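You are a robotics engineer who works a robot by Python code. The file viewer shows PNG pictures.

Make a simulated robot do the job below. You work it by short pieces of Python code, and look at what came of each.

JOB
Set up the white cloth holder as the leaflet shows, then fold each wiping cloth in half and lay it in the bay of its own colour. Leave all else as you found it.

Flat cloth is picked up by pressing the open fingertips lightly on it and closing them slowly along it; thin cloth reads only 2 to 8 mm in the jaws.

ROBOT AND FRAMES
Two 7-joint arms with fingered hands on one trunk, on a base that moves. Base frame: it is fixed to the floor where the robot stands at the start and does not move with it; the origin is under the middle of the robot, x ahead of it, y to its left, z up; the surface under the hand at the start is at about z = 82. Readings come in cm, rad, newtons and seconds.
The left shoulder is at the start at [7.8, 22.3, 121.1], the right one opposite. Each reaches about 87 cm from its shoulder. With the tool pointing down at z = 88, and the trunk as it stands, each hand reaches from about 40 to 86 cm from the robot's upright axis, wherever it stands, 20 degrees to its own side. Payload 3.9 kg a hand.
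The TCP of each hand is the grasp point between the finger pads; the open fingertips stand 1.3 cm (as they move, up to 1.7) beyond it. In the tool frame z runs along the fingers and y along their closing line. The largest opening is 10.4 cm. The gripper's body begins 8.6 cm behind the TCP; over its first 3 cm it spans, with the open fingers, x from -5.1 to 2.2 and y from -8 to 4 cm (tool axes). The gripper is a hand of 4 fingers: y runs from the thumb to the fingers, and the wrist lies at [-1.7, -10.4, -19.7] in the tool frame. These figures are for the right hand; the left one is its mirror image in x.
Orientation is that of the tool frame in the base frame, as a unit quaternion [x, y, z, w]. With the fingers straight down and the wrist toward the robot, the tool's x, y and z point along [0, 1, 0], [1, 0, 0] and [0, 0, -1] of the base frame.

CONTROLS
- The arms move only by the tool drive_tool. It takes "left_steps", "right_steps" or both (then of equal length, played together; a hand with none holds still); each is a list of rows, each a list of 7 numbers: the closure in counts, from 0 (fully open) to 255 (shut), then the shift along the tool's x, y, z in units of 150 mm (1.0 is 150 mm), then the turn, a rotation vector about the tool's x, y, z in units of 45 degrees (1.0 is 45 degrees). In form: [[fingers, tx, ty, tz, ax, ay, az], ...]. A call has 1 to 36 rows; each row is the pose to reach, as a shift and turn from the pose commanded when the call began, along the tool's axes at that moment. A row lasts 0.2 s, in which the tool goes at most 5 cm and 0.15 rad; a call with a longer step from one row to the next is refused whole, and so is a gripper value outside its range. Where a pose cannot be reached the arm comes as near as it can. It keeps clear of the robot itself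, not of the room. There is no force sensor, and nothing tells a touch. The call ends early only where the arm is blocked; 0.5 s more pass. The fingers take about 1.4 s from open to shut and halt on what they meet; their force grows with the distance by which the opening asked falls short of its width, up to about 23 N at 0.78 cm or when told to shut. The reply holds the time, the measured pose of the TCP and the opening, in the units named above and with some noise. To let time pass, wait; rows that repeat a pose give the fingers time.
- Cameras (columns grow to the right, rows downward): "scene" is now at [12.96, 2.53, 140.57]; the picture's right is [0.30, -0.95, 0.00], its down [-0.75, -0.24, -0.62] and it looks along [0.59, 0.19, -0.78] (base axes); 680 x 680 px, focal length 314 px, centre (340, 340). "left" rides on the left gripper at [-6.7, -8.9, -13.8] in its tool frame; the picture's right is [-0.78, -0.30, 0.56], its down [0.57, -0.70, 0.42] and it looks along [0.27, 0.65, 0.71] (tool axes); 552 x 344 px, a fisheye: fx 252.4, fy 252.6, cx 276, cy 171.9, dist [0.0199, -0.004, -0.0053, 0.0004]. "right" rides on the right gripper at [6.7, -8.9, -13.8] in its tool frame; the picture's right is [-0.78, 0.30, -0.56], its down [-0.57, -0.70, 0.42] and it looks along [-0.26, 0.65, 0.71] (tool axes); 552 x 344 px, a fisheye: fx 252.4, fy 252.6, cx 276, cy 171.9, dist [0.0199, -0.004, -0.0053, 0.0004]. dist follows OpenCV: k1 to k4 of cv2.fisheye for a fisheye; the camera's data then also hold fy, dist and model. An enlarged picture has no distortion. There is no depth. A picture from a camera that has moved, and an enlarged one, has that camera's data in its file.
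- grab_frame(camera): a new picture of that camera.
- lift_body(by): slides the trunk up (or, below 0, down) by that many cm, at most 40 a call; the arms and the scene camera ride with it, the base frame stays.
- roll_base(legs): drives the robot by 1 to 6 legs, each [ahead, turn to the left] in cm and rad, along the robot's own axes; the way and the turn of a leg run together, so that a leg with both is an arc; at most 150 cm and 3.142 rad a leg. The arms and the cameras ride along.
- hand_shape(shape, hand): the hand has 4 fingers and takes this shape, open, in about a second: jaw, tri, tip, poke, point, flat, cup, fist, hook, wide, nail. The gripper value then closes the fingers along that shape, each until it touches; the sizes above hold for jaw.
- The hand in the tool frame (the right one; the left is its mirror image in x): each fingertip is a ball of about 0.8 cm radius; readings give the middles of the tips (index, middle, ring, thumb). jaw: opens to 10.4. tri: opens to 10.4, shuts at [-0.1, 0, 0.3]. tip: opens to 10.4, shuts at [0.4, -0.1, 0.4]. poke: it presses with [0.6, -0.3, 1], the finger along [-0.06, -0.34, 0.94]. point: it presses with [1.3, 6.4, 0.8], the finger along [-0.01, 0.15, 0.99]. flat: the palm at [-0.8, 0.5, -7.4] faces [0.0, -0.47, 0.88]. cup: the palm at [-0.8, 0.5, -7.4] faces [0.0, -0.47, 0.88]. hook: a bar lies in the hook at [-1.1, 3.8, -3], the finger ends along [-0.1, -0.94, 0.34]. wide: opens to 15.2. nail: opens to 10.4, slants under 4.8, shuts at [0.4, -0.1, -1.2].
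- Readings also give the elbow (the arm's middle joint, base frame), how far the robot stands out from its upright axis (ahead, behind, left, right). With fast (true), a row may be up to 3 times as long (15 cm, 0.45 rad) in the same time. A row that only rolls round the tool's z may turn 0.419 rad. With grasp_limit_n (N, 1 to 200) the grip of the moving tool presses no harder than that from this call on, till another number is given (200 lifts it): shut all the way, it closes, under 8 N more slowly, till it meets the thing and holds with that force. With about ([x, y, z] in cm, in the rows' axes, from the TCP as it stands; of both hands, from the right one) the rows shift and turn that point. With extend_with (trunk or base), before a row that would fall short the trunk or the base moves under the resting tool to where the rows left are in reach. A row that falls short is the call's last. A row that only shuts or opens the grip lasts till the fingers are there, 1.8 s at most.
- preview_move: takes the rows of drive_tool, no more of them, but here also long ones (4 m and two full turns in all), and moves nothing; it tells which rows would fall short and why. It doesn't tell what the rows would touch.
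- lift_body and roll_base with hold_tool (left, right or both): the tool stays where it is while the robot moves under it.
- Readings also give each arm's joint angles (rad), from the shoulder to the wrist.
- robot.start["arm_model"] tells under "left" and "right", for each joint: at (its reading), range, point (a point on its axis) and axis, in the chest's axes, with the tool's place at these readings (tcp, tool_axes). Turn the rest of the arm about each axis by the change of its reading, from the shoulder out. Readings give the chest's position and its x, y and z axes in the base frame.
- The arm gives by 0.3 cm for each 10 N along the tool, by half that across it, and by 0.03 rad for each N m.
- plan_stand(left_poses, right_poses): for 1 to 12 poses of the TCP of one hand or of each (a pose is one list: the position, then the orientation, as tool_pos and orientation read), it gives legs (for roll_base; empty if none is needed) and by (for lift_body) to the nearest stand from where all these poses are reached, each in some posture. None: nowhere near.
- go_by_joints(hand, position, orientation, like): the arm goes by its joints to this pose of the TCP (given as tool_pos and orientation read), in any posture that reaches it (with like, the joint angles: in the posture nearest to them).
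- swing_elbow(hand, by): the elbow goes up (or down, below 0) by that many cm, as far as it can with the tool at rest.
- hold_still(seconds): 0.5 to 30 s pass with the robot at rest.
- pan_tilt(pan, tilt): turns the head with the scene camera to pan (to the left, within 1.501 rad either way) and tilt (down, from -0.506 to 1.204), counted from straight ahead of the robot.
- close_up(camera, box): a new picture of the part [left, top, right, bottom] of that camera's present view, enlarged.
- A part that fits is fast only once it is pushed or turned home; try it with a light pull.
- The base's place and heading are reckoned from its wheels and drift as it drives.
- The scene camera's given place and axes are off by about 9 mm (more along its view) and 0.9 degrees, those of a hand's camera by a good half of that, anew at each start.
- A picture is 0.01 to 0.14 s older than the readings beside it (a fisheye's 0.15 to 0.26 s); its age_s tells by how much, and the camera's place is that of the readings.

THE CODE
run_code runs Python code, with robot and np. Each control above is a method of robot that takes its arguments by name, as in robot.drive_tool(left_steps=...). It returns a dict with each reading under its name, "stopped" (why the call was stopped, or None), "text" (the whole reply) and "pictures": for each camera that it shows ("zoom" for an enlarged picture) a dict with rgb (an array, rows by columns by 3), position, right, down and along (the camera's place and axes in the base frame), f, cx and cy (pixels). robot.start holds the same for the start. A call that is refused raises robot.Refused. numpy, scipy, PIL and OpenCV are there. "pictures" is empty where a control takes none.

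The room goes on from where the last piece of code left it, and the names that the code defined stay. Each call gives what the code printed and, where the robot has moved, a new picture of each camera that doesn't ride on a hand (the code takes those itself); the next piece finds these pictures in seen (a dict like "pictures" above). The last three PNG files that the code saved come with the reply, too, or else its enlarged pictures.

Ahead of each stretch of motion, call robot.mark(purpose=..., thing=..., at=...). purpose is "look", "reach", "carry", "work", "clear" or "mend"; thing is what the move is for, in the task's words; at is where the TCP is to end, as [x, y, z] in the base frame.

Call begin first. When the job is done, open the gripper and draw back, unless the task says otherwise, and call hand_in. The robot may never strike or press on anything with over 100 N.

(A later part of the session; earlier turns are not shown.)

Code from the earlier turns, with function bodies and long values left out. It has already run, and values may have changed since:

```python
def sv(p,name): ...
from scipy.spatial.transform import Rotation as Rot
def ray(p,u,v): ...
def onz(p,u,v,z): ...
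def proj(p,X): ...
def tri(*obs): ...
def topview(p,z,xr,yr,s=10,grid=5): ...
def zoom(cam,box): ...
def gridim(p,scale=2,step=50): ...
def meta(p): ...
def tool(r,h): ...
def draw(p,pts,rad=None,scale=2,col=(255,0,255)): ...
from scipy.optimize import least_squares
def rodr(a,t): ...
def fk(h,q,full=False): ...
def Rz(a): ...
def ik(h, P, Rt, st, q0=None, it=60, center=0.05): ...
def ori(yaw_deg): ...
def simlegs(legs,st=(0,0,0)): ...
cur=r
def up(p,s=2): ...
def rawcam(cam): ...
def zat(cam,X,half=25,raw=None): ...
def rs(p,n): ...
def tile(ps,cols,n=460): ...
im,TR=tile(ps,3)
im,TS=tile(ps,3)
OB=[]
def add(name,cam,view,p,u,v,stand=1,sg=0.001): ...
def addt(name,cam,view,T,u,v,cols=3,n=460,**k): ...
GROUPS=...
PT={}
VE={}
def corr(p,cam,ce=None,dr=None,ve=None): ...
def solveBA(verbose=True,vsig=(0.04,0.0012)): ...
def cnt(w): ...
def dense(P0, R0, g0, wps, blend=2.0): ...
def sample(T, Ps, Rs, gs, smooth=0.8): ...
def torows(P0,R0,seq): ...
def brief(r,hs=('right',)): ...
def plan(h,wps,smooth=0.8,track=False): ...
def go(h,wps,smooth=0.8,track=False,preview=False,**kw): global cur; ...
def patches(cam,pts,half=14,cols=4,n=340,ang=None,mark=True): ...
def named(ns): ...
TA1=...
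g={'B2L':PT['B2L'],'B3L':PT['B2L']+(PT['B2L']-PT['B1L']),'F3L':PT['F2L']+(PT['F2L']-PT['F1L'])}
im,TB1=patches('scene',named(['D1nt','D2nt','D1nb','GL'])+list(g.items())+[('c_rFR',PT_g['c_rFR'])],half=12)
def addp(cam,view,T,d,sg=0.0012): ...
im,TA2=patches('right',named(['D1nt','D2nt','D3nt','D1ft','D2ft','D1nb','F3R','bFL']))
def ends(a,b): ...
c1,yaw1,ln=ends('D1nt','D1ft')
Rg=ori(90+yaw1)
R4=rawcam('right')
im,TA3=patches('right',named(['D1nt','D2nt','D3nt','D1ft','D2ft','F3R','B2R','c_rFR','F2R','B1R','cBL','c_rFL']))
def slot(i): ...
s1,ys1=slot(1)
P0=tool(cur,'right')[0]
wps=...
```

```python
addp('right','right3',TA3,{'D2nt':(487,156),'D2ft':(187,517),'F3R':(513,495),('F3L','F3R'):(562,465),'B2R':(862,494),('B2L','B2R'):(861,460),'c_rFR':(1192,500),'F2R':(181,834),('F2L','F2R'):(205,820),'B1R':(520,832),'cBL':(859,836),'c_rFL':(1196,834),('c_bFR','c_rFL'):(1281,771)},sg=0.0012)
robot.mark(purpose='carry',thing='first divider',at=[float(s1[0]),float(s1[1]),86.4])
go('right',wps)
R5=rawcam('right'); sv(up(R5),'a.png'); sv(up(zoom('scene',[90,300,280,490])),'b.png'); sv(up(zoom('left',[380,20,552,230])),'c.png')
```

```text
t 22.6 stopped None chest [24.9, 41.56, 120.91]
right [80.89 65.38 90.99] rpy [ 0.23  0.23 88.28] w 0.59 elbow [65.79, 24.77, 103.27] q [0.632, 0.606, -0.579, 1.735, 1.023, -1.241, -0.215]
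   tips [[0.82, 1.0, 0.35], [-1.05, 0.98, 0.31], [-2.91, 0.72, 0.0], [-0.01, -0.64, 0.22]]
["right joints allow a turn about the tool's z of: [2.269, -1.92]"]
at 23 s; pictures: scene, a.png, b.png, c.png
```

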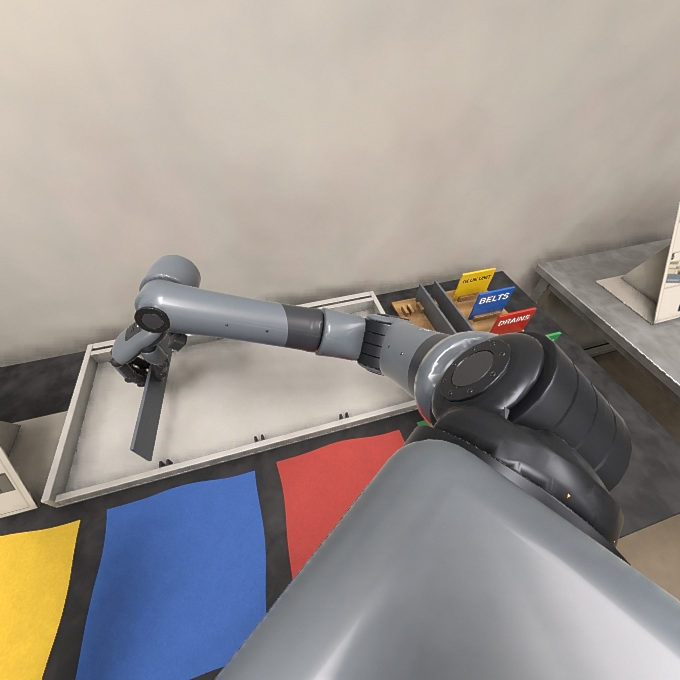

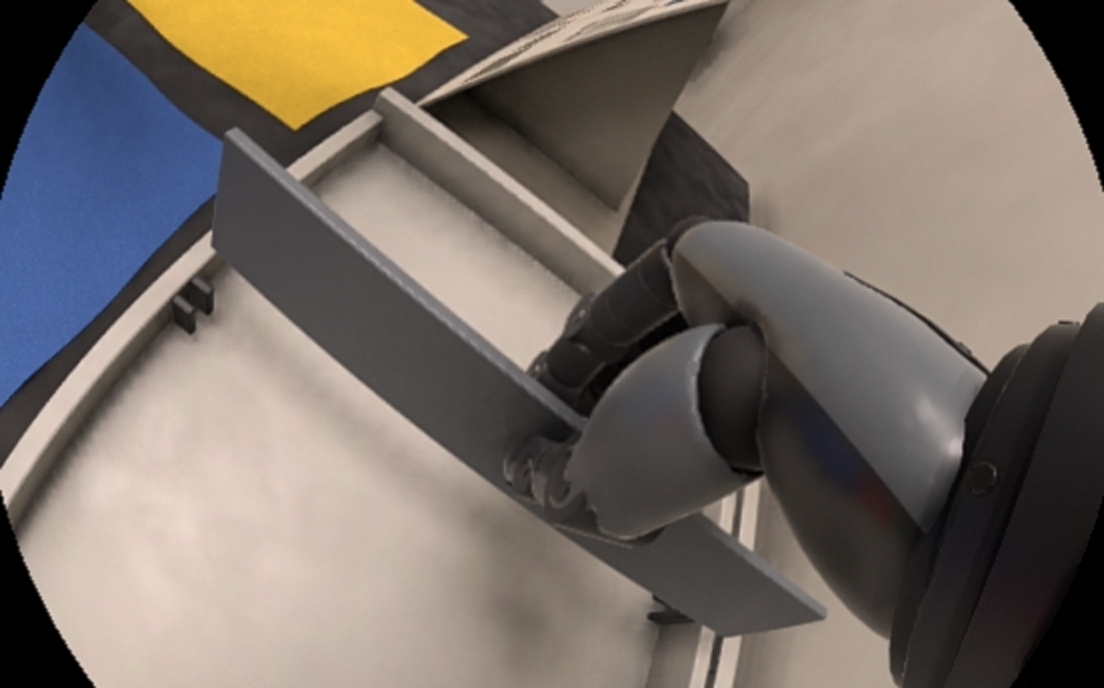

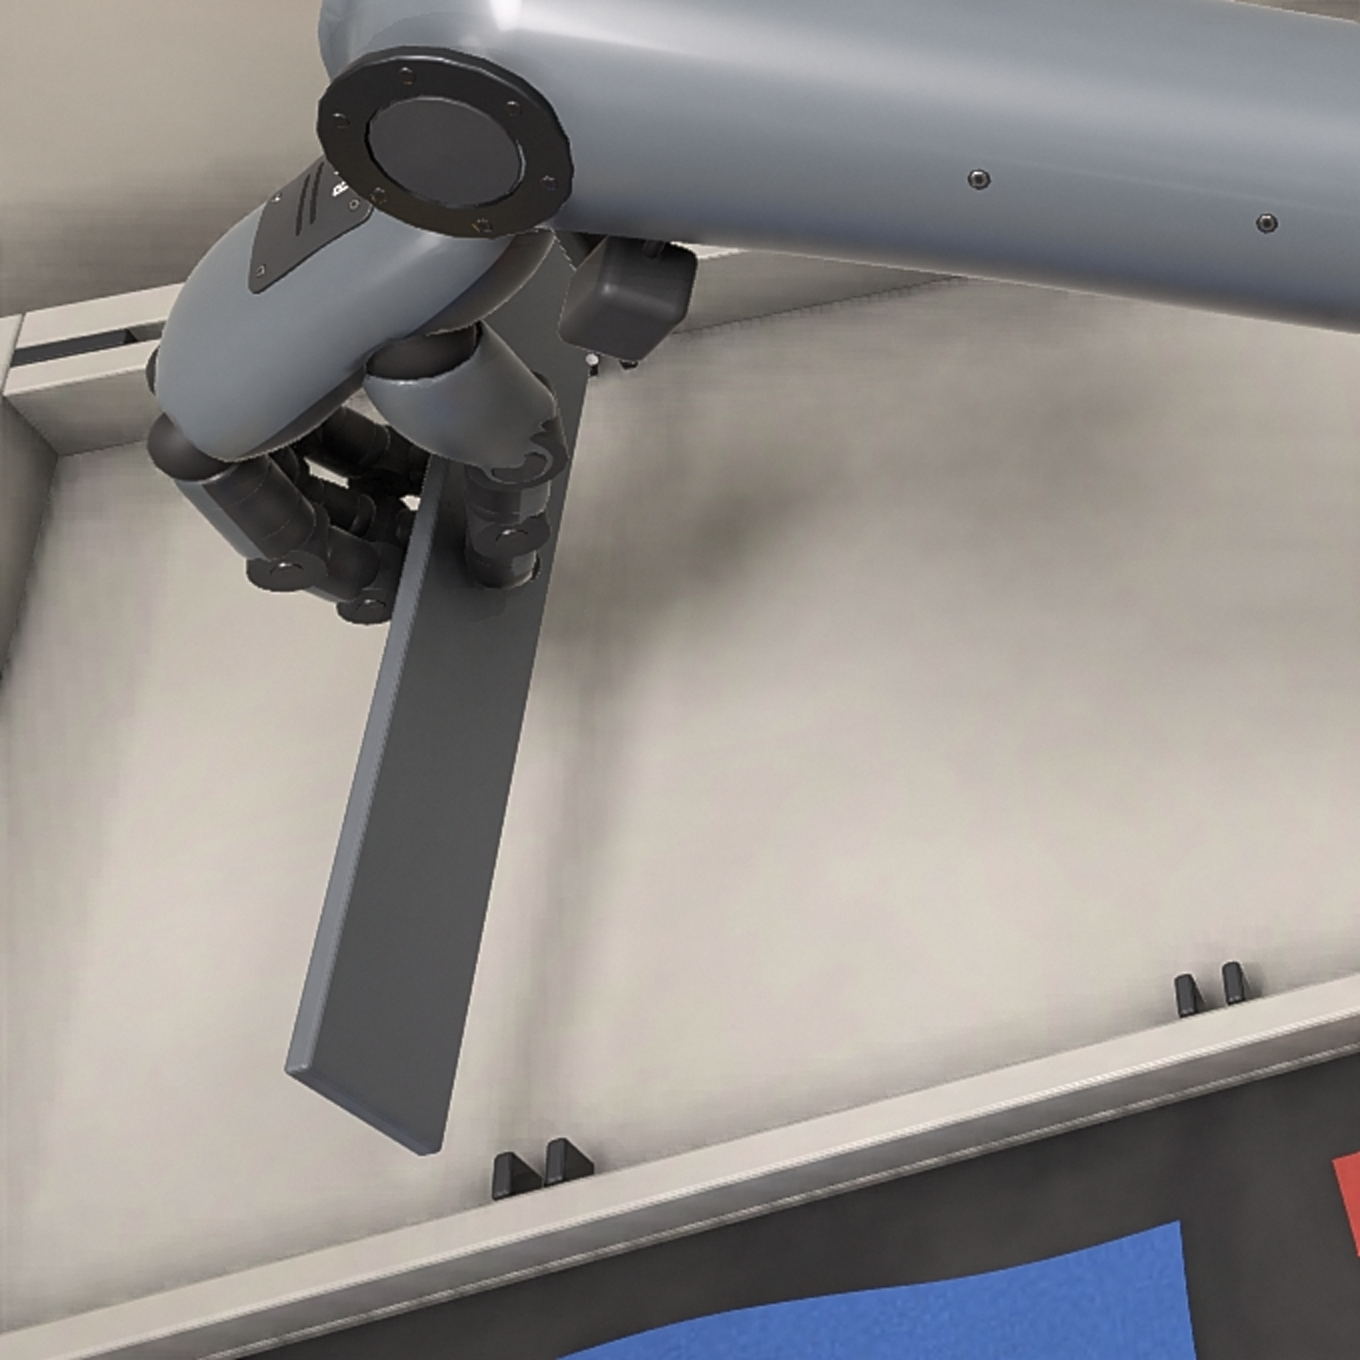

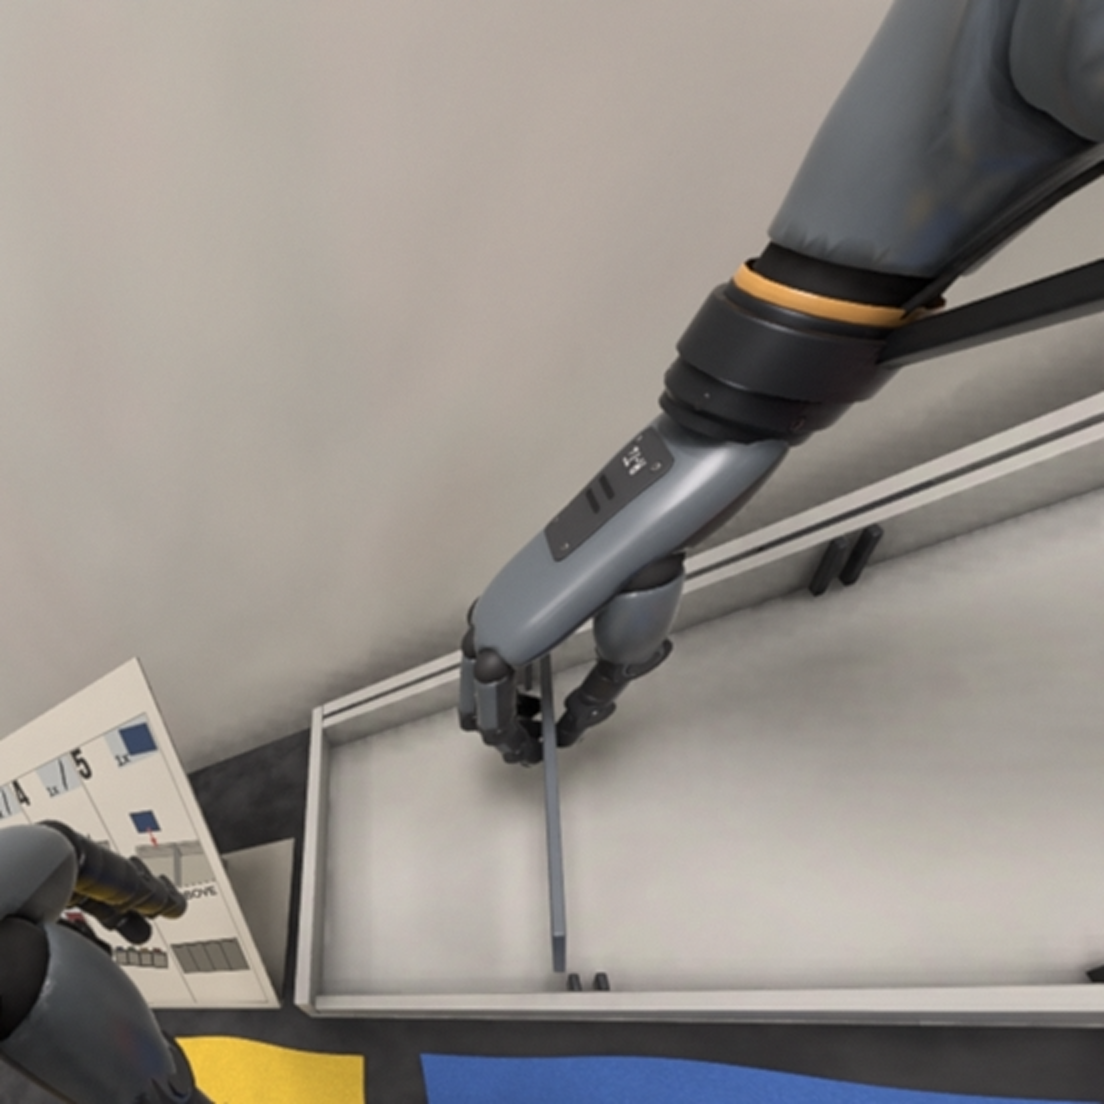

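```python
DL,DT,DH=29.6,0.6,6.0
def bpt(pose,l): return pose[0]+pose[1]@np.array(l,float)
def fitbox(obs,pose0,prior=(3,0.3),verbose=True):
    # obs: (corrected pic,u,v,local point,sigma cm)
    def mk(x): return (pose0[0]+x[:3],Rot.from_rotvec(x[3:]).as_matrix()@pose0[1])
    rr=[ray(p,u,v) for p,u,v,l,s in obs]
    def res(x):
        ps=mk(x); r=[]
        for (o,d),(p,u,v,l,s) in zip(rr,obs):
            w=bpt(ps,l)-o; r.append((w-d*(w@d))/s)
        return np.concatenate(r+[x[:3]/prior[0],x[3:]/prior[1]])
    s=least_squares(res,np.zeros(6)); ps=mk(s.x)
    if verbose:
        print('pose',ps[0],Rot.from_matrix(ps[1]).as_euler('xyz',degrees=True),'res cm',np.array([np.linalg.norm(res(s.x)[3*i:3*i+3])*obs[i][4] for i in range(len(obs))]))
        sd=np.sqrt(np.diag(np.linalg.inv(s.jac.T@s.jac))); print('   sd',sd[:3],np.degrees(sd[3:]))
    return ps
def dc(e,tb,side=0): return [(-1 if e=='n' else 1)*DL/2,side*DT/2,(1 if tb=='t' else -1)*DH/2]
Rc=corr(R5,'right'); P,Rm=tool(cur,'right')
ps0=fitbox([(Rc,116.5,65,dc('n','t'),.1),(Rc,106.5,123.5,dc('n','b',-1),.1),(Rc,413,307,dc('f','t'),.1),(Rc,362,318.5,dc('f','b',-1),.1)],(P-[0,0,1.2],Rz(np.radians(-2))))
def dpts(ps,lst): return [(e+tb+str(s),bpt(ps,dc(e,tb,s))) for e,tb,s in lst]
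im1,TA=patches('right',dpts(ps0,[('n','t',0),('n','b',-1),('f','t',0),('f','b',-1)])+named(['F1R','B1R','c_yFR','wFL']),half=16)
im2,TB=patches('left',dpts(ps0,[('n','t',0),('n','b',0)])+named(['F1L','B2L']),half=14)
im3,TC=patches('scene',dpts(ps0,[('n','t',0),('n','b',0)])+named(['F1L','cBL']),half=12)
sv(im1,'a.png'); sv(im2,'b.png'); sv(im3,'c.png')
```

```text
pose [80.99 65.27 89.73] [-1.68 -1.94 -7.99] res cm [0.01 0.02 0.03 0.04]
   sd [0.32 0.13 0.15] [1.13 1.38 0.96]
at 23 s; pictures: a.png, b.png, c.png
```

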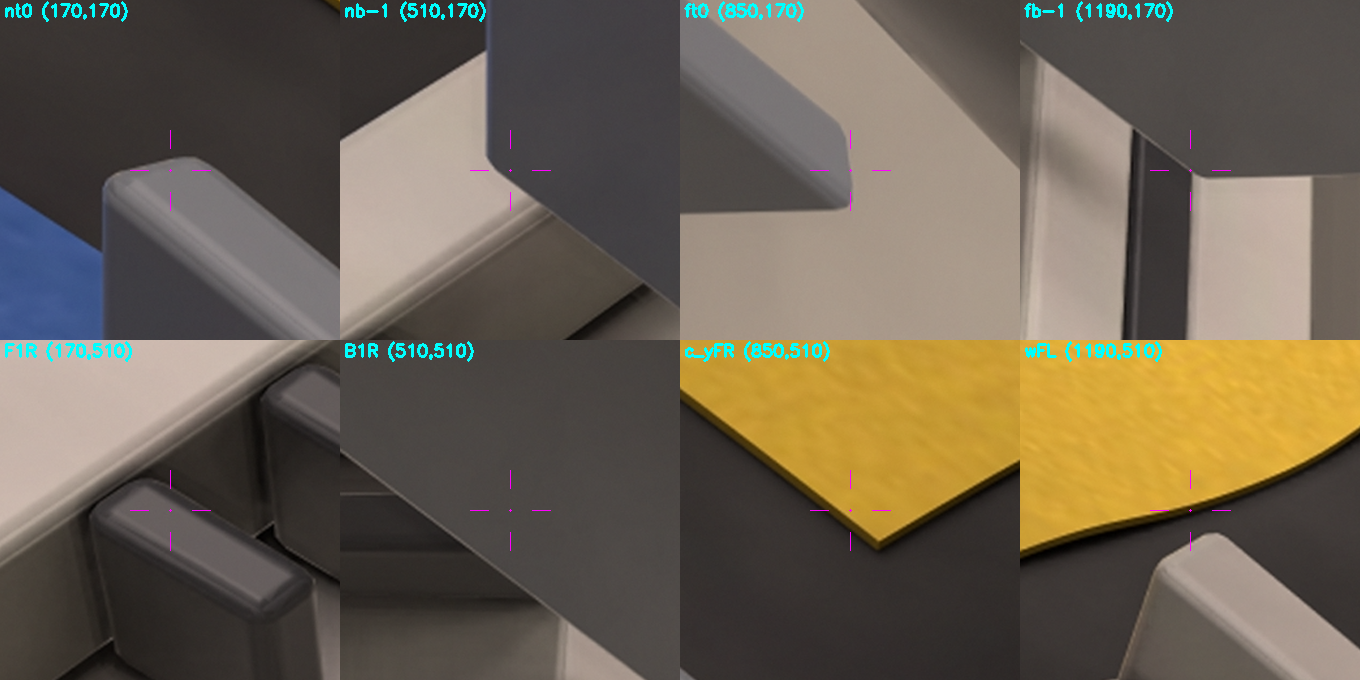

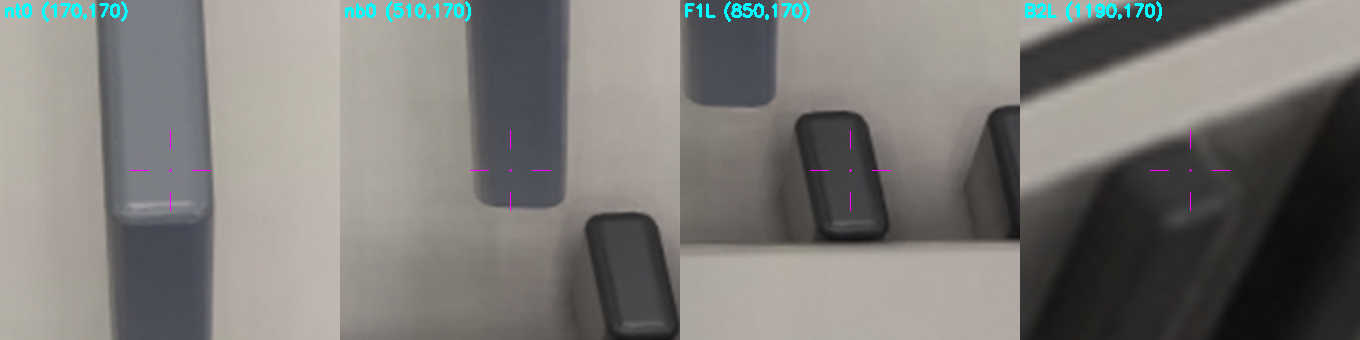

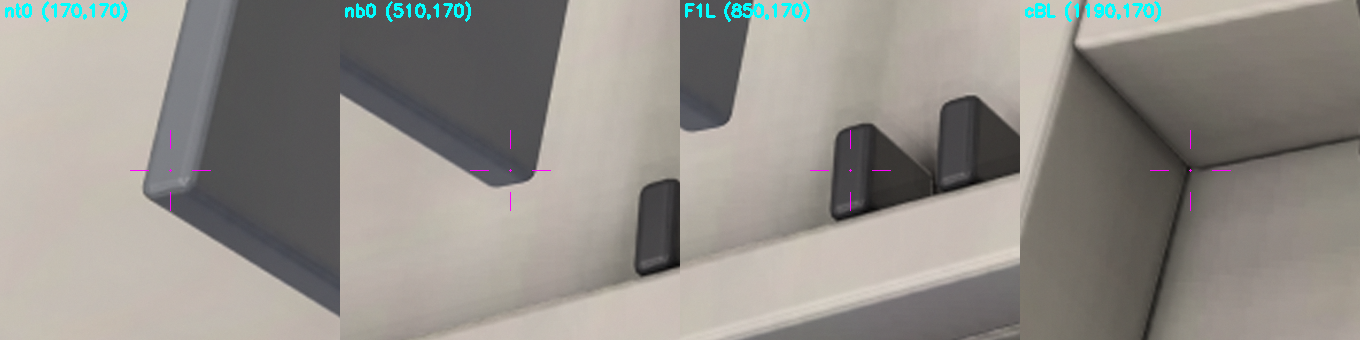

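```python
addp('right','right4',TA,{'F1R':(202,545),'c_yFR':(878,541),'wFL':(1215,532)})
addp('left','left2',TB,{'F1L':(841,171)}); addp('scene','scene3',TC,{'F1L':(853,168),('F1R','F1L'):(958,139),'cBL':(1190,169)},sg=0.001)
solveBA(vsig=(0.08,0.002),verbose=True)
PT['c_yNR']=onz(corr(R5,'right'),63,0,81.92)
extra=[('wFLin',PT['wFL']+[1.4,-1.2,-3.2]),('B1Rb',PT['B1R']+[-0.6,0,-3.2]),('k1R',PT['k1R']),('c_yFL',onz(corr(R5,'right'),234,19,81.92))]
im1,TA4=patches('right',named(['F1L','F1R','c_yFR','wFL'])+extra,half=16); sv(im1,'a.png')
```

```text
scene [-0.67 -0.15 -1.14] [-0.32  0.16 -0.4 ] +- [0.12 0.2  0.21] [0.12 0.11 0.1 ]
left [ 0.04 -0.12 -0.13] [-0.02 -0.71 -0.28] +- [0.16 0.14 0.2 ] [0.14 0.15 0.13]
right [0.16 0.29 0.71] [ 0.79  0.18 -0.28] +- [0.15 0.13 0.19] [0.09 0.11 0.1 ]
drift {0: (array([-1.07, -0.33]), np.float64(0.3924147912345697))}
rms 0.630724024046914 [('D1nt', 'left0', np.float64(1.9)), ('D1nb', 'left0', np.float64(1.9)), ('GL', 'right0', np.float64(1.7)), ('GL', 'left0', np.float64(1.5)), ('BL', 'scene1', np.float64(1.5)), ('GR', 'right0', np.float64(1.3))]
B1L [95.06 65.41 85.61] [0.13 0.12 0.26]
B1R [95.02 64.15 85.61] [0.12 0.12 0.26]
B2L [94.5  48.44 85.61] [0.11 0.1  0.26]
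B2R [94.42 47.16 85.61] [0.11 0.1  0.26]
B3L [94.   31.44 85.61] [0.17 0.13 0.26]
B3R [93.93 30.18 85.61] [0.12 0.11 0.26]
BL [82.4  -9.01 91.35] [0.15 0.12 0.26]
BR [ 81.98 -18.8   91.38] [0.15 0.13 0.26]
D1ft [93.46  5.29 88.41] [0.13 0.1  0.25]
D1nb [64.    6.28 82.47] [0.1  0.1  0.26]
D1nt [63.9  6.3 88.4] [0.09 0.1  0.25]
D2ft [93.33  0.81 88.42] [0.13 0.1  0.25]
D2nb [63.86  1.76 82.47] [0.11 0.1  0.26]
D2nt [63.76  1.78 88.42] [0.1  0.1  0.25]
D3ft [93.12 -3.69 88.41] [0.15 0.12 0.25]
D3nb [63.7  -2.76 82.47] [0.11 0.11 0.26]
D3nt [63.63 -2.72 88.43] [0.1  0.1  0.25]
F1L [66.27 66.33 84.22] [0.1  0.1  0.25]
F1R [66.22 65.07 84.22] [0.09 0.1  0.25]
F2L [65.7  49.33 84.22] [0.09 0.09 0.25]
F2R [65.66 48.09 84.23] [0.09 0.09 0.25]
F3L [65.16 32.34 84.23] [0.09 0.09 0.25]
F3R [65.13 31.1  84.23] [0.09 0.09 0.25]
GL [66.31 -8.49 91.36] [0.12 0.11 0.26]
GR [ 65.91 -18.2   91.41] [0.13 0.13 0.26]
RL [74.4  -8.77 91.35] [0.13 0.11 0.26]
RR [ 73.92 -18.48  91.38] [0.14 0.13 0.26]
YL [90.44 -9.28 91.36] [0.16 0.12 0.26]
YR [ 90.04 -19.03  91.39] [0.17 0.14 0.26]
bFL [62.77  8.64 82.41] [0.12 0.11 0.28]
bFR [ 61.91 -20.09  82.4 ] [0.15 0.13 0.28]
cBL [96.24 81.75 82.36] [0.14 0.15 0.27]
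cBR [94.07 13.77 82.36] [0.15 0.14 0.28]
c_bFL [62.05 75.59 81.88] [0.11 0.12 0.26]
c_bFR [60.83 50.63 81.85] [0.09 0.09 0.26]
c_gNR [33.72 -5.76 81.86] [0.15 0.14 0.26]
c_rFL [61.12 46.58 81.87] [0.09 0.09 0.25]
c_rFR [59.92 21.64 81.85] [0.09 0.1  0.25]
c_yFR [61.77 79.62 81.83] [0.11 0.13 0.26]
gFR [58.87 -7.29 81.86] [0.13 0.11 0.26]
k0R [97.96 78.39 85.63] [0.16 0.15 0.27]
k1L [97.64 68.   85.62] [0.15 0.13 0.27]
k1R [97.4  61.38 85.63] [0.15 0.12 0.27]
wFL [65.1  83.9  85.53] [0.11 0.14 0.26]
at 23 s; pictures: a.png
```

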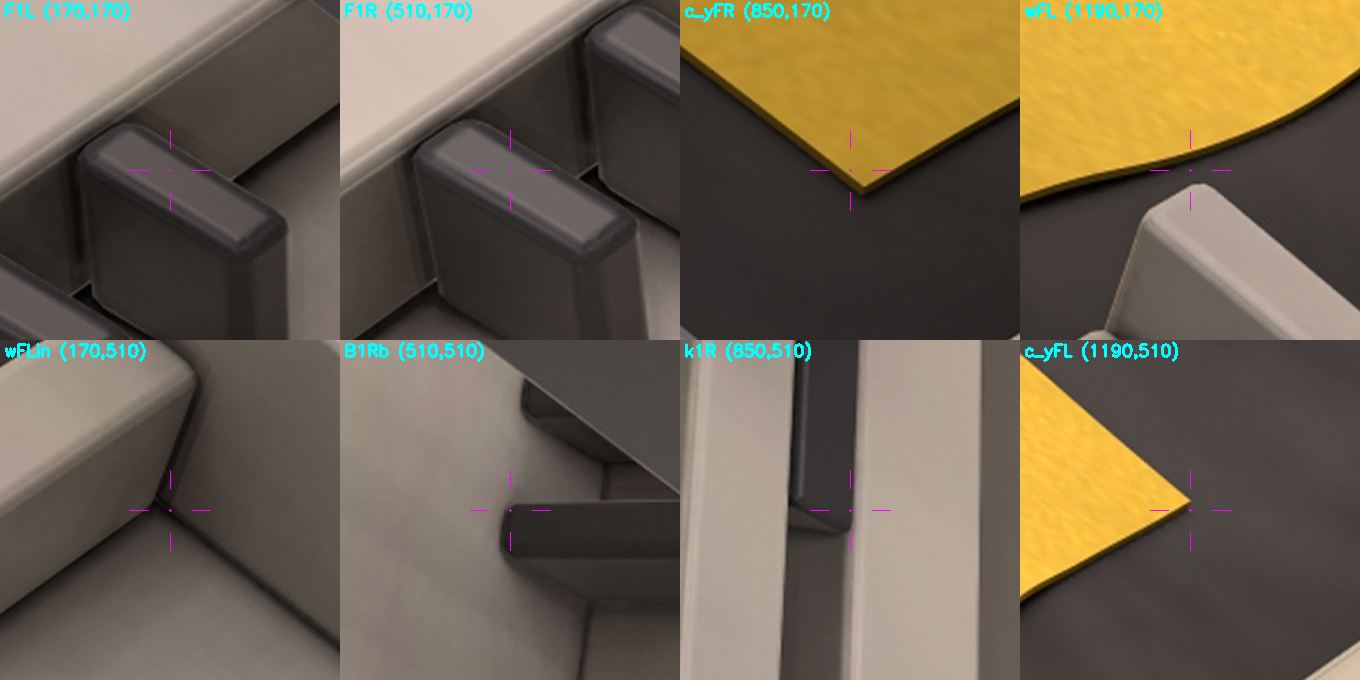

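```python
addp('right','right4',TA4,{'F1L':(183,190),'k1R':(852,532)})
solveBA(vsig=(0.08,0.002),verbose=False)
for v in VE: print(v,VE[v][:3],np.degrees(VE[v][3:]))
def cv_(p,cam,view): return corr(p,cam,ve=VE.get(view))
obs=[(cv_(TA['nt0'],'right','right4'),150,163,dc('n','t'),.05),(cv_(TA['nb-1'],'right','right4'),487,165,dc('n','b',-1),.05),
(cv_(TA['ft0'],'right','right4'),850,166,dc('f','t'),.05),(cv_(TA['fb-1'],'right','right4'),1200,179,dc('f','b',-1),.05),
(cv_(TB['nt0'],'left','left2'),160,215,dc('n','t'),.05),(cv_(TB['nb0'],'left','left2'),521,209,dc('n','b'),.05),
(cv_(TC['nt0'],'scene','scene3'),168,191,dc('n','t'),.05),(cv_(TC['nb0'],'scene','scene3'),512,186,dc('n','b'),.05)]
ps1=fitbox(obs,ps0)
s1,ys1=slot(1); print(s1,ys1, 'rib span',np.linalg.norm(PT['B1L']-PT['F1L']))
for k in (('n','b'),('f','b')): print(k,bpt(ps1,dc(*k)))
# tray inner faces: front wall / back wall from the inner floor corners
print('wFLin',onz(cv_(TA4['wFLin'],'right','right4'),158,497,82.36),'cBL',PT['cBL'],'cBR',PT['cBR'])
print('rib F1R ends',onz(cv_(TA4['F1R'],'right','right4'),445,135,84.22),onz(cv_(TA4['F1R'],'right','right4'),612,243,84.22),'sides',onz(cv_(TA4['F1R'],'right','right4'),560,168,84.22),onz(cv_(TA4['F1R'],'right','right4'),500,210,84.22))
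```

```text
left0 [-0.05  0.05  0.01] [-0.07 -0.18 -0.07]
left1 [ 0.04 -0.04 -0.  ] [0.05 0.05 0.05]
right0 [ 0.06  0.08 -0.04] [-0.03  0.06 -0.02]
right1 [ 0.05 -0.02  0.03] [ 0.05 -0.    0.  ]
scene0 [-0.   -0.03  0.02] [ 0.09 -0.03  0.07]
scene0b [ 0.03 -0.01 -0.01] [-0.02  0.11 -0.05]
scene1 [-0.01  0.01 -0.01] [-0.03 -0.02  0.  ]
right2 [-0.04  0.03 -0.  ] [0.06 0.09 0.03]
scene2 [-0.02  0.01 -0.01] [-0.02 -0.02 -0.05]
left2 [ 0.02 -0.02 -0.01] [ 0.02  0.03 -0.02]
right3 [-0.02  0.02  0.06] [-0.09 -0.04  0.01]
right4 [-0.04 -0.09 -0.03] [ 0.08 -0.08 -0.06]
scene3 [-0.01  0.01 -0.01] [-0.03 -0.02  0.01]
pose [80.79 65.32 89.71] [-2.38 -1.91 -7.81] res cm [0.01 0.05 0.04 0.04 0.06 0.05 0.05 0.06]
   sd [0.02 0.02 0.03] [0.37 0.12 0.09]
[80.63 65.23 84.91] -1.8425901277360464 rib span 28.824432985383222
('n', 'b') [66.22 67.19 86.22]
('f', 'b') [95.53 63.17 87.21]
wFLin [66.16 82.79 82.36] cBL [96.22 81.73 82.35] cBR [94.06 13.77 82.35]
rib F1R ends [65.7  65.1  84.22] [66.8  65.02 84.22] sides [66.26 65.29 84.22] [66.24 64.85 84.22]
at 23 s; pictures: none, as the robot has not moved
```

```python
def inhand(ps,h='right'):
    P,Rm=tool(cur,h); return (Rm.T@(ps[0]-P),Rm.T@ps[1])
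def toolfor(ps,ih):
    Rm=ps[1]@ih[1].T; return (ps[0]-Rm@ih[0],Rm)
def objnow(ih,h='right'):
    P,Rm=tool(cur,h); return (P+Rm@ih[0],Rm@ih[1])
IH=inhand(ps1); print(IH[0])
tg=(np.array([s1[0],s1[1],86.05+3]),Rz(np.radians(ys1)))
Pt,Rt=toolfor(tg,IH)
go('right',[(Pt,Rt,None,0.5)],smooth=0.6)
ps=objnow(IH); print(ps[0],Rot.from_matrix(ps[1]).as_euler('xyz',degrees=True))
def divlook(ps,i,left=True):
    im1,TA=patches('right',dpts(ps,[('n','t',0),('n','b',-1),('f','t',0),('f','b',-1)])+named(['F%dL'%i,'F%dR'%i,'B%dR'%i])+[('Bbot',PT['B%dR'%i]+[-0.6,0,-3.25])],half=16)
    im2,TB=patches('left',dpts(ps,[('n','t',0),('n','b',0)])+named(['F%dL'%i,'B%dL'%i]),half=14)
    im3,TC=patches('scene',dpts(ps,[('n','t',0),('n','b',0)])+named(['F%dL'%i,'B%dR'%i]),half=12)
    sv(im1,'a.png'); sv(im2,'b.png'); sv(im3,'c.png'); return TA,TB,TC
TA,TB,TC=divlook(ps,1)
```

```text
[ 0.09 -0.06  1.28]
t 23.7 stopped None chest [24.9, 41.57, 120.91]
right [80.64 65.42 90.44] rpy [ 1.86 -2.48 94.2 ] w 0.59 elbow [66.01, 24.64, 103.11] q [0.63, 0.606, -0.55, 1.693, 1.147, -1.229, -0.372]
   tips [[0.82, 1.0, 0.35], [-1.05, 0.98, 0.31], [-2.91, 0.72, 0.0], [-0.01, -0.64, 0.22]]
["right joints allow a turn about the tool's z of: [2.269, -1.745]"]
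[80.51 65.41 89.16] [ 0.14  0.01 -1.9 ]
at 24 s; pictures: scene, a.png, b.png, c.png
```

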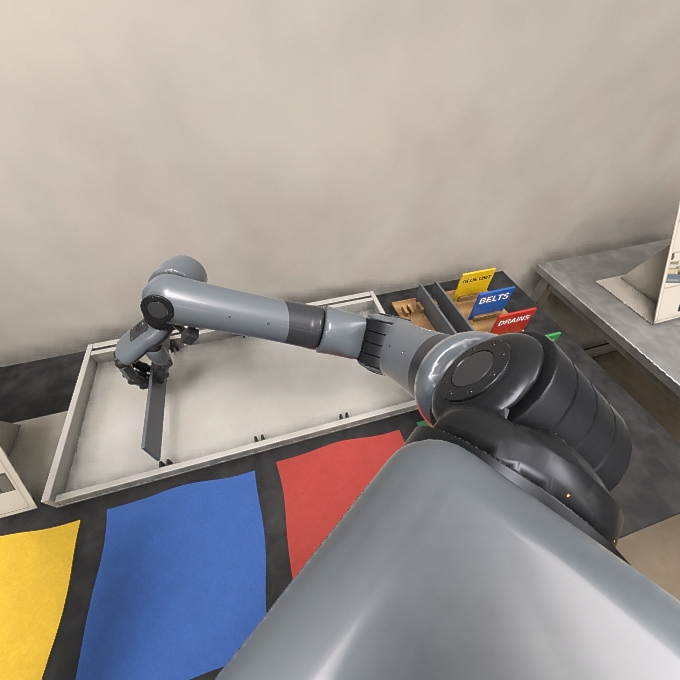

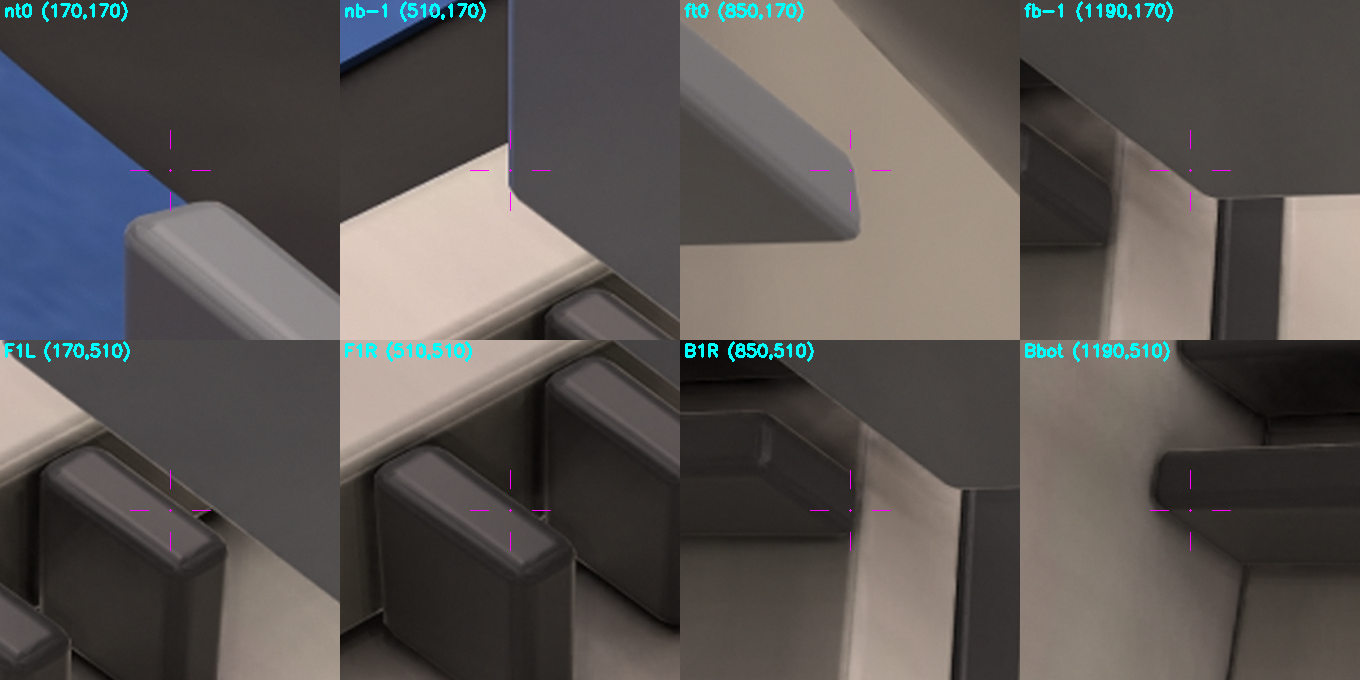

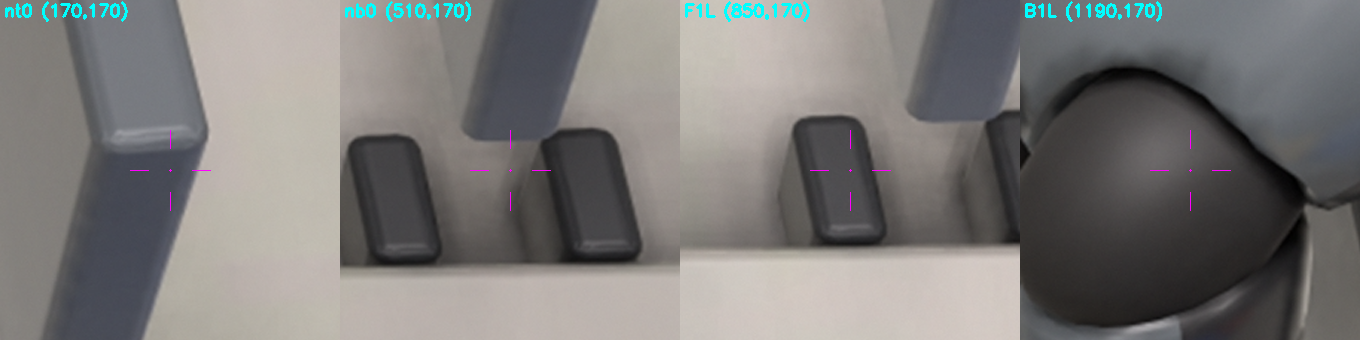

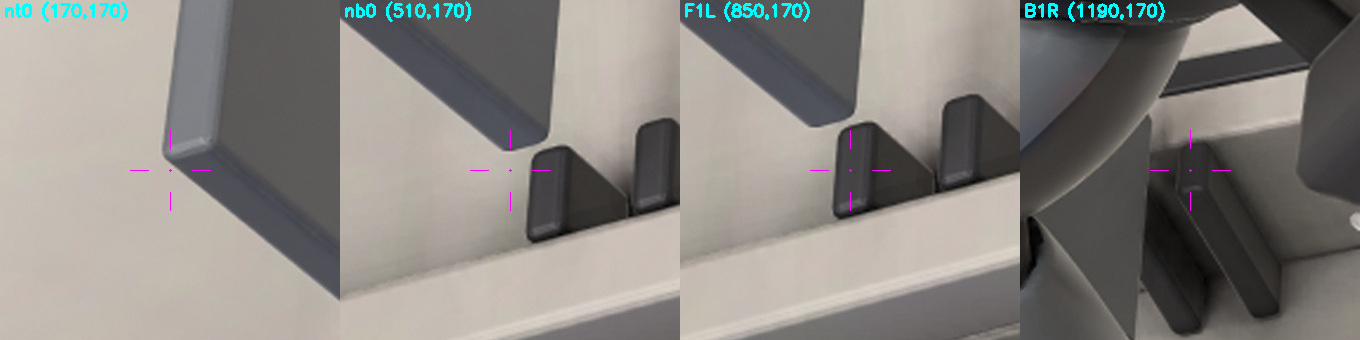

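```python
addp('right','right5',TA,{'F1L':(133,510),'F1R':(476,509),'B1R':(812,468)},sg=0.0012)
add('B1Rb','right','right4',TA4['B1Rb'],503,531); add('B1Rb','right','right5',TA['Bbot'],1154,478); PT['B1Rb']=PT['B1R']+[-0.6,0,-3.25]; GROUPS[3].append('B1Rb')
addp('left','left3',TB,{'F1L':(839,176),('F1R','nb0'):(591,192)}); addp('scene','scene4',TC,{'F1L':(855,166),('F1R','F1L'):(961,138),'B1R':(1193,167)},sg=0.001)
solveBA(vsig=(0.11,0.0015),verbose=False)
for v in ('right4','right5','left3','scene4'): print(v,VE[v][:3],np.degrees(VE[v][3:]))
obs=[(cv_(TA['nt0'],'right','right5'),172,208,dc('n','t'),.05),(cv_(TA['nb-1'],'right','right5'),509,193,dc('n','b',-1),.05),
(cv_(TA['ft0'],'right','right5'),857,195,dc('f','t'),.05),(cv_(TA['fb-1'],'right','right5'),1212,199,dc('f','b',-1),.05),
(cv_(TB['nt0'],'left','left3'),152,141,dc('n','t'),.05),(cv_(TB['nb0'],'left','left3'),510,141,dc('n','b'),.05),
(cv_(TC['nt0'],'scene','scene4'),190,152,dc('n','t'),.05),(cv_(TC['nb0'],'scene','scene4'),524,149,dc('n','b'),.05)]
ps1=fitbox(obs,ps)
def slotrel(ps,i):
    s,ys=slot(i); Rs=Rz(np.radians(ys))
    print('slot',s,ys)
    for k in (('n','b'),('f','b')):
        X=bpt(ps,dc(*k)); print(k,(Rs.T@(X-s))[:2],X[2])
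slotrel(ps1,1)
```

```text
right4 [-0.12 -0.15  0.01] [ 0.1  -0.06 -0.12]
right5 [ 0.2   0.02 -0.1 ] [-0.08  0.07  0.24]
left3 [ 0.03 -0.03 -0.02] [ 0.01  0.02 -0.01]
scene4 [-0.01  0.01 -0.  ] [-0.01 -0.01 -0.01]
pose [80.68 65.19 89.34] [-0.08 -0.64 -2.41] res cm [0.07 0.06 0.06 0.07 0.07 0.06 0.1  0.08]
   sd [0.02 0.02 0.03] [0.37 0.11 0.09]
slot [80.57 65.22 84.92] -1.7401659956852569
('n', 'b') [-14.66   0.14] 86.17062541014685
('f', 'b') [14.94 -0.21] 86.49982228029069
at 24 s; pictures: none, as the robot has not moved
```

```python
def joint(objobs,lmobs,pose0,dims,dsig=(0.2,0.02,0.1),vs=(0.12,0.0015),pose_prior=(2,0.2),verbose=True):
    # objobs: (cam,pic,u,v,(sx,sy,sz) in half-dims[,sigma rad]); lmobs: (cam,pic,u,v,X)
    cams=sorted({o[0] for o in objobs+lmobs}); dims=np.array(dims,float)
    def un(x): return (pose0[0]+x[:3],Rot.from_rotvec(x[3:6]).as_matrix()@pose0[1]),dims+x[6:9],{c:x[9+6*i:15+6*i] for i,c in enumerate(cams)}
    def res(x):
        ps,dm,ve=un(x); r=[]
        for o in objobs:
            og,d=ray(corr(o[1],o[0],ve=ve[o[0]]),o[2],o[3]); w=bpt(ps,np.array(o[4])*dm/2)-og; r.append((w-d*(w@d))/0.035)
        for o in lmobs:
            og,d=ray(corr(o[1],o[0],ve=ve[o[0]]),o[2],o[3]); w=o[4]-og; r.append((w-d*(w@d))/0.035)
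        r+=[x[:3]/pose_prior[0],x[3:6]/pose_prior[1],x[6:9]/dsig]+[ve[c]/np.repeat(vs,3) for c in cams]
        return np.concatenate(r)
    s=least_squares(res,np.zeros(9+6*len(cams))); ps,dm,ve=un(s.x); r=res(s.x)
    if verbose:
        print('pose',ps[0],Rot.from_matrix(ps[1]).as_euler('xyz',degrees=True),'dims',dm)
        print('  res',np.array([np.linalg.norm(r[3*i:3*i+3])*0.035 for i in range(len(objobs)+len(lmobs))]))
        sd=np.sqrt(np.diag(np.linalg.inv(s.jac.T@s.jac))); print('  sd',sd[:3],np.degrees(sd[3:6]),sd[6:9]); print('  ve',{c:(ve[c][:3],np.degrees(ve[c][3:])) for c in cams})
    return ps,dm
NT,NBr,FT,FBr,NB=(-1,0,1),(-1,-1,-1),(1,0,1),(1,-1,-1),(-1,0,-1)
oo=[('right',TA['nt0'],172,208,NT),('right',TA['nb-1'],509,193,NBr),('right',TA['ft0'],857,195,FT),('right',TA['fb-1'],1212,199,FBr),
('left',TB['nt0'],152,141,NT),('left',TB['nb0'],510,141,NB),('scene',TC['nt0'],190,152,NT),('scene',TC['nb0'],524,149,NB)]
lo=[(o[1],o[4],o[5],o[6],PT[o[0]]) for o in OB if o[3] in ('right5','left3','scene4')]
ps1,dm=joint(oo,lo,ps,(DL,DT,DH)); slotrel(ps1,1)
z=corr(zoom('scene',[145,325,195,375]),'scene'); sv(draw(z,[bpt(ps1,np.array(l)*dm/2) for l in ((1,-1,-1),(1,-1,1),(1,1,1),(0.8,-1,-1),(0.6,-1,-1))]+[PT['B1L'],PT['B1R']]),'a.png')
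```

```text
pose [80.78 65.24 89.26] [-0.27 -0.34 -2.17] dims [29.82  0.6   5.93]
  res [0.04 0.02 0.01 0.02 0.04 0.03 0.06 0.05 0.06 0.05 0.04 0.03 0.03 0.03 0.04 0.03 0.02]
  sd [0.07 0.04 0.06] [0.28 0.19 0.15] [0.13 0.02 0.04]
  ve {'left': (array([0.06, 0.01, 0.  ]), array([ 0.03,  0.01, -0.02])), 'right': (array([ 0.16,  0.02, -0.11]), array([-0.07,  0.1 ,  0.15])), 'scene': (array([-0.07, -0.04,  0.02]), array([-0.04,  0.  , -0.01]))}
slot [80.57 65.22 84.92] -1.7401659956852569
('n', 'b') [-14.57   0.12] 86.17146195069991
('f', 'b') [15.03 -0.1 ] 86.34633145386411
at 24 s; pictures: a.png
```

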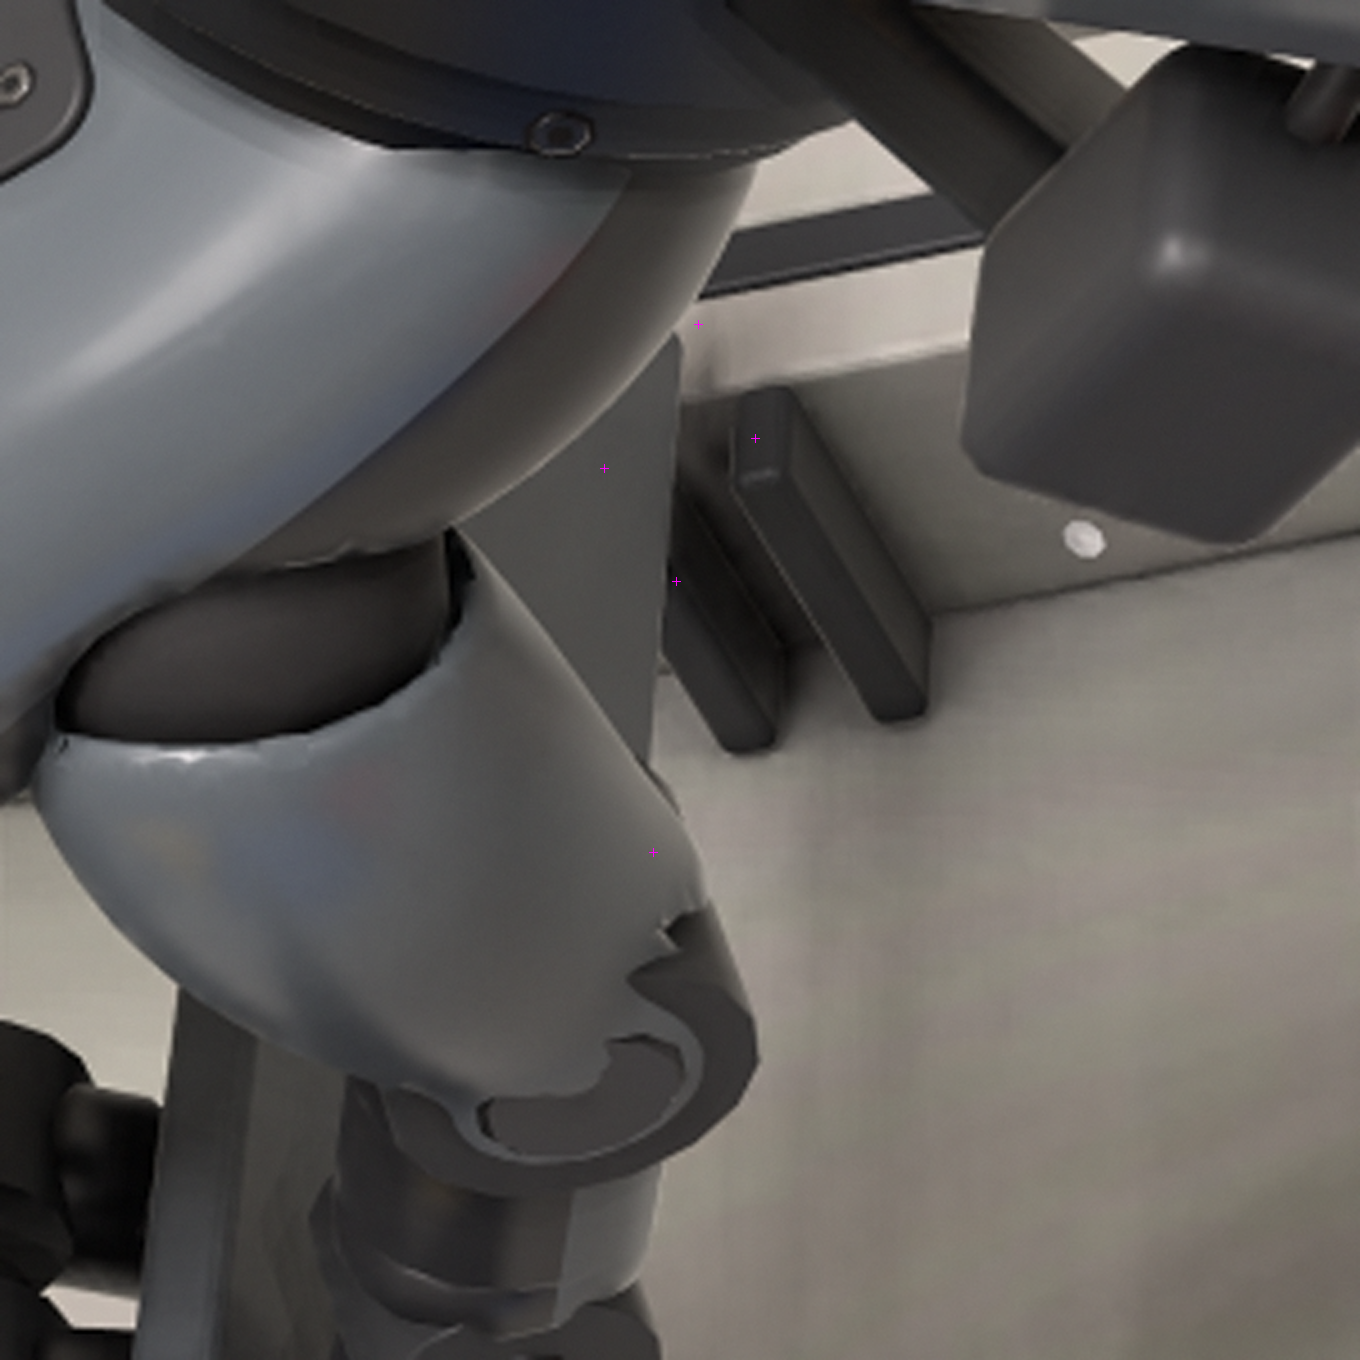

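```python
zz=zoom('scene',[145,325,195,375])
oo2=oo+[('scene',zz,341.5,168,FBr)]; lo2=lo+[('scene',zz,381,216.5,PT['B1R'])]
ps1,dm=joint(oo2,lo2,ps,(DL,DT,DH)); DL=dm[0]; DH=dm[2]; slotrel(ps1,1)
# inner wall faces along the slot line
s,ys=slot(1); Rs=Rz(np.radians(ys))
print('back wall foot',Rs.T@(onz(cv_(TA['Bbot'],'right','right5'),1245,566,82.36)-s), Rs.T@(PT['cBL']-s), Rs.T@(PT['cBR']-s))
print('front wall foot',Rs.T@(onz(cv_(TA['F1R'],'right','right5'),382,612,82.36)-s),Rs.T@(onz(cv_(TA4['wFLin'],'right','right4'),158,497,82.36)-s))
```

```text
pose [80.8  65.29 89.22] [-0.07 -0.2  -1.97] dims [29.85  0.59  5.94]
  res [0.04 0.02 0.03 0.06 0.04 0.04 0.06 0.04 0.08 0.06 0.05 0.07 0.06 0.03 0.03 0.03 0.03 0.04 0.05]
  sd [0.07 0.03 0.06] [0.27 0.19 0.12] [0.12 0.02 0.04]
  ve {'left': (array([ 0.05,  0.01, -0.01]), array([ 0.02,  0.  , -0.01])), 'right': (array([ 0.15,  0.01, -0.07]), array([-0.07,  0.08,  0.1 ])), 'scene': (array([-0.06, -0.04, -0.  ]), array([-0.05,  0.02,  0.02]))}
slot [80.57 65.22 84.92] -1.7401659956852569
('n', 'b') [-14.68   0.13] 86.1946726219443
('f', 'b') [15.16  0.01] 86.29937634757817
back wall foot [14.94 -0.84 -2.56] [15.07 16.99 -2.56] [ 15.06 -51.06  -2.56]
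front wall foot [-15.03  -0.79  -2.56] [-15.04  17.12  -2.56]
at 24 s; pictures: 186_zoom.png
```

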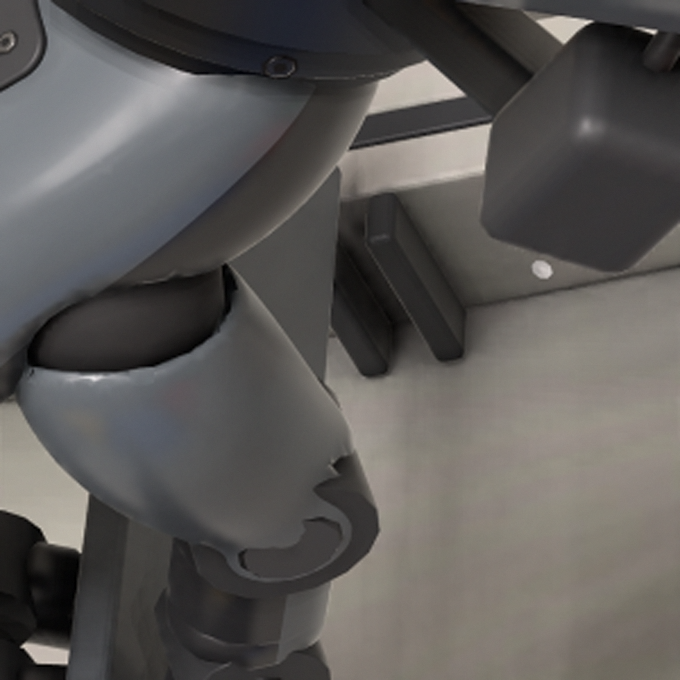

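```python
IH=inhand(ps1)
def at_slot(i,du,dv,zb,dyaw=0,pitch=0):
    s,ys=slot(i); Rs=Rz(np.radians(ys)); P=s+Rs@[du,dv,0]; P[2]=zb+DH/2
    return (P,Rz(np.radians(ys+dyaw))@Rot.from_euler('y',pitch,degrees=True).as_matrix())
w1=toolfor(at_slot(1,-0.25,0,86.0),IH); w2=toolfor(at_slot(1,-0.25,0,84.85),IH)
go('right',[(*w1,None,0.6),(*w2,None,0.5)],smooth=0.5)
ps=objnow(IH); slotrel(ps,1)
TA,TB,TC=divlook(ps,1)
```

```text
t 25.2 stopped None chest [24.9, 41.58, 120.91]
right [80.25 65.07 89.04] rpy [ 2.2  -2.49 94.31] w 0.62 elbow [65.33, 24.4, 102.92] q [0.606, 0.6, -0.56, 1.689, 1.138, -1.208, -0.382]
   tips [[0.82, 1.0, 0.35], [-1.05, 0.98, 0.31], [-2.91, 0.72, 0.0], [0.0, -0.81, 0.22]]
["right joints allow a turn about the tool's z of: [2.443, -1.92]"]
slot [80.57 65.22 84.92] -1.7401659956852569
('n', 'b') [-15.09  -0.26] 84.88240095196541
('f', 'b') [14.76 -0.32] 84.80977704041793
at 25 s; pictures: scene, a.png, b.png, c.png
```

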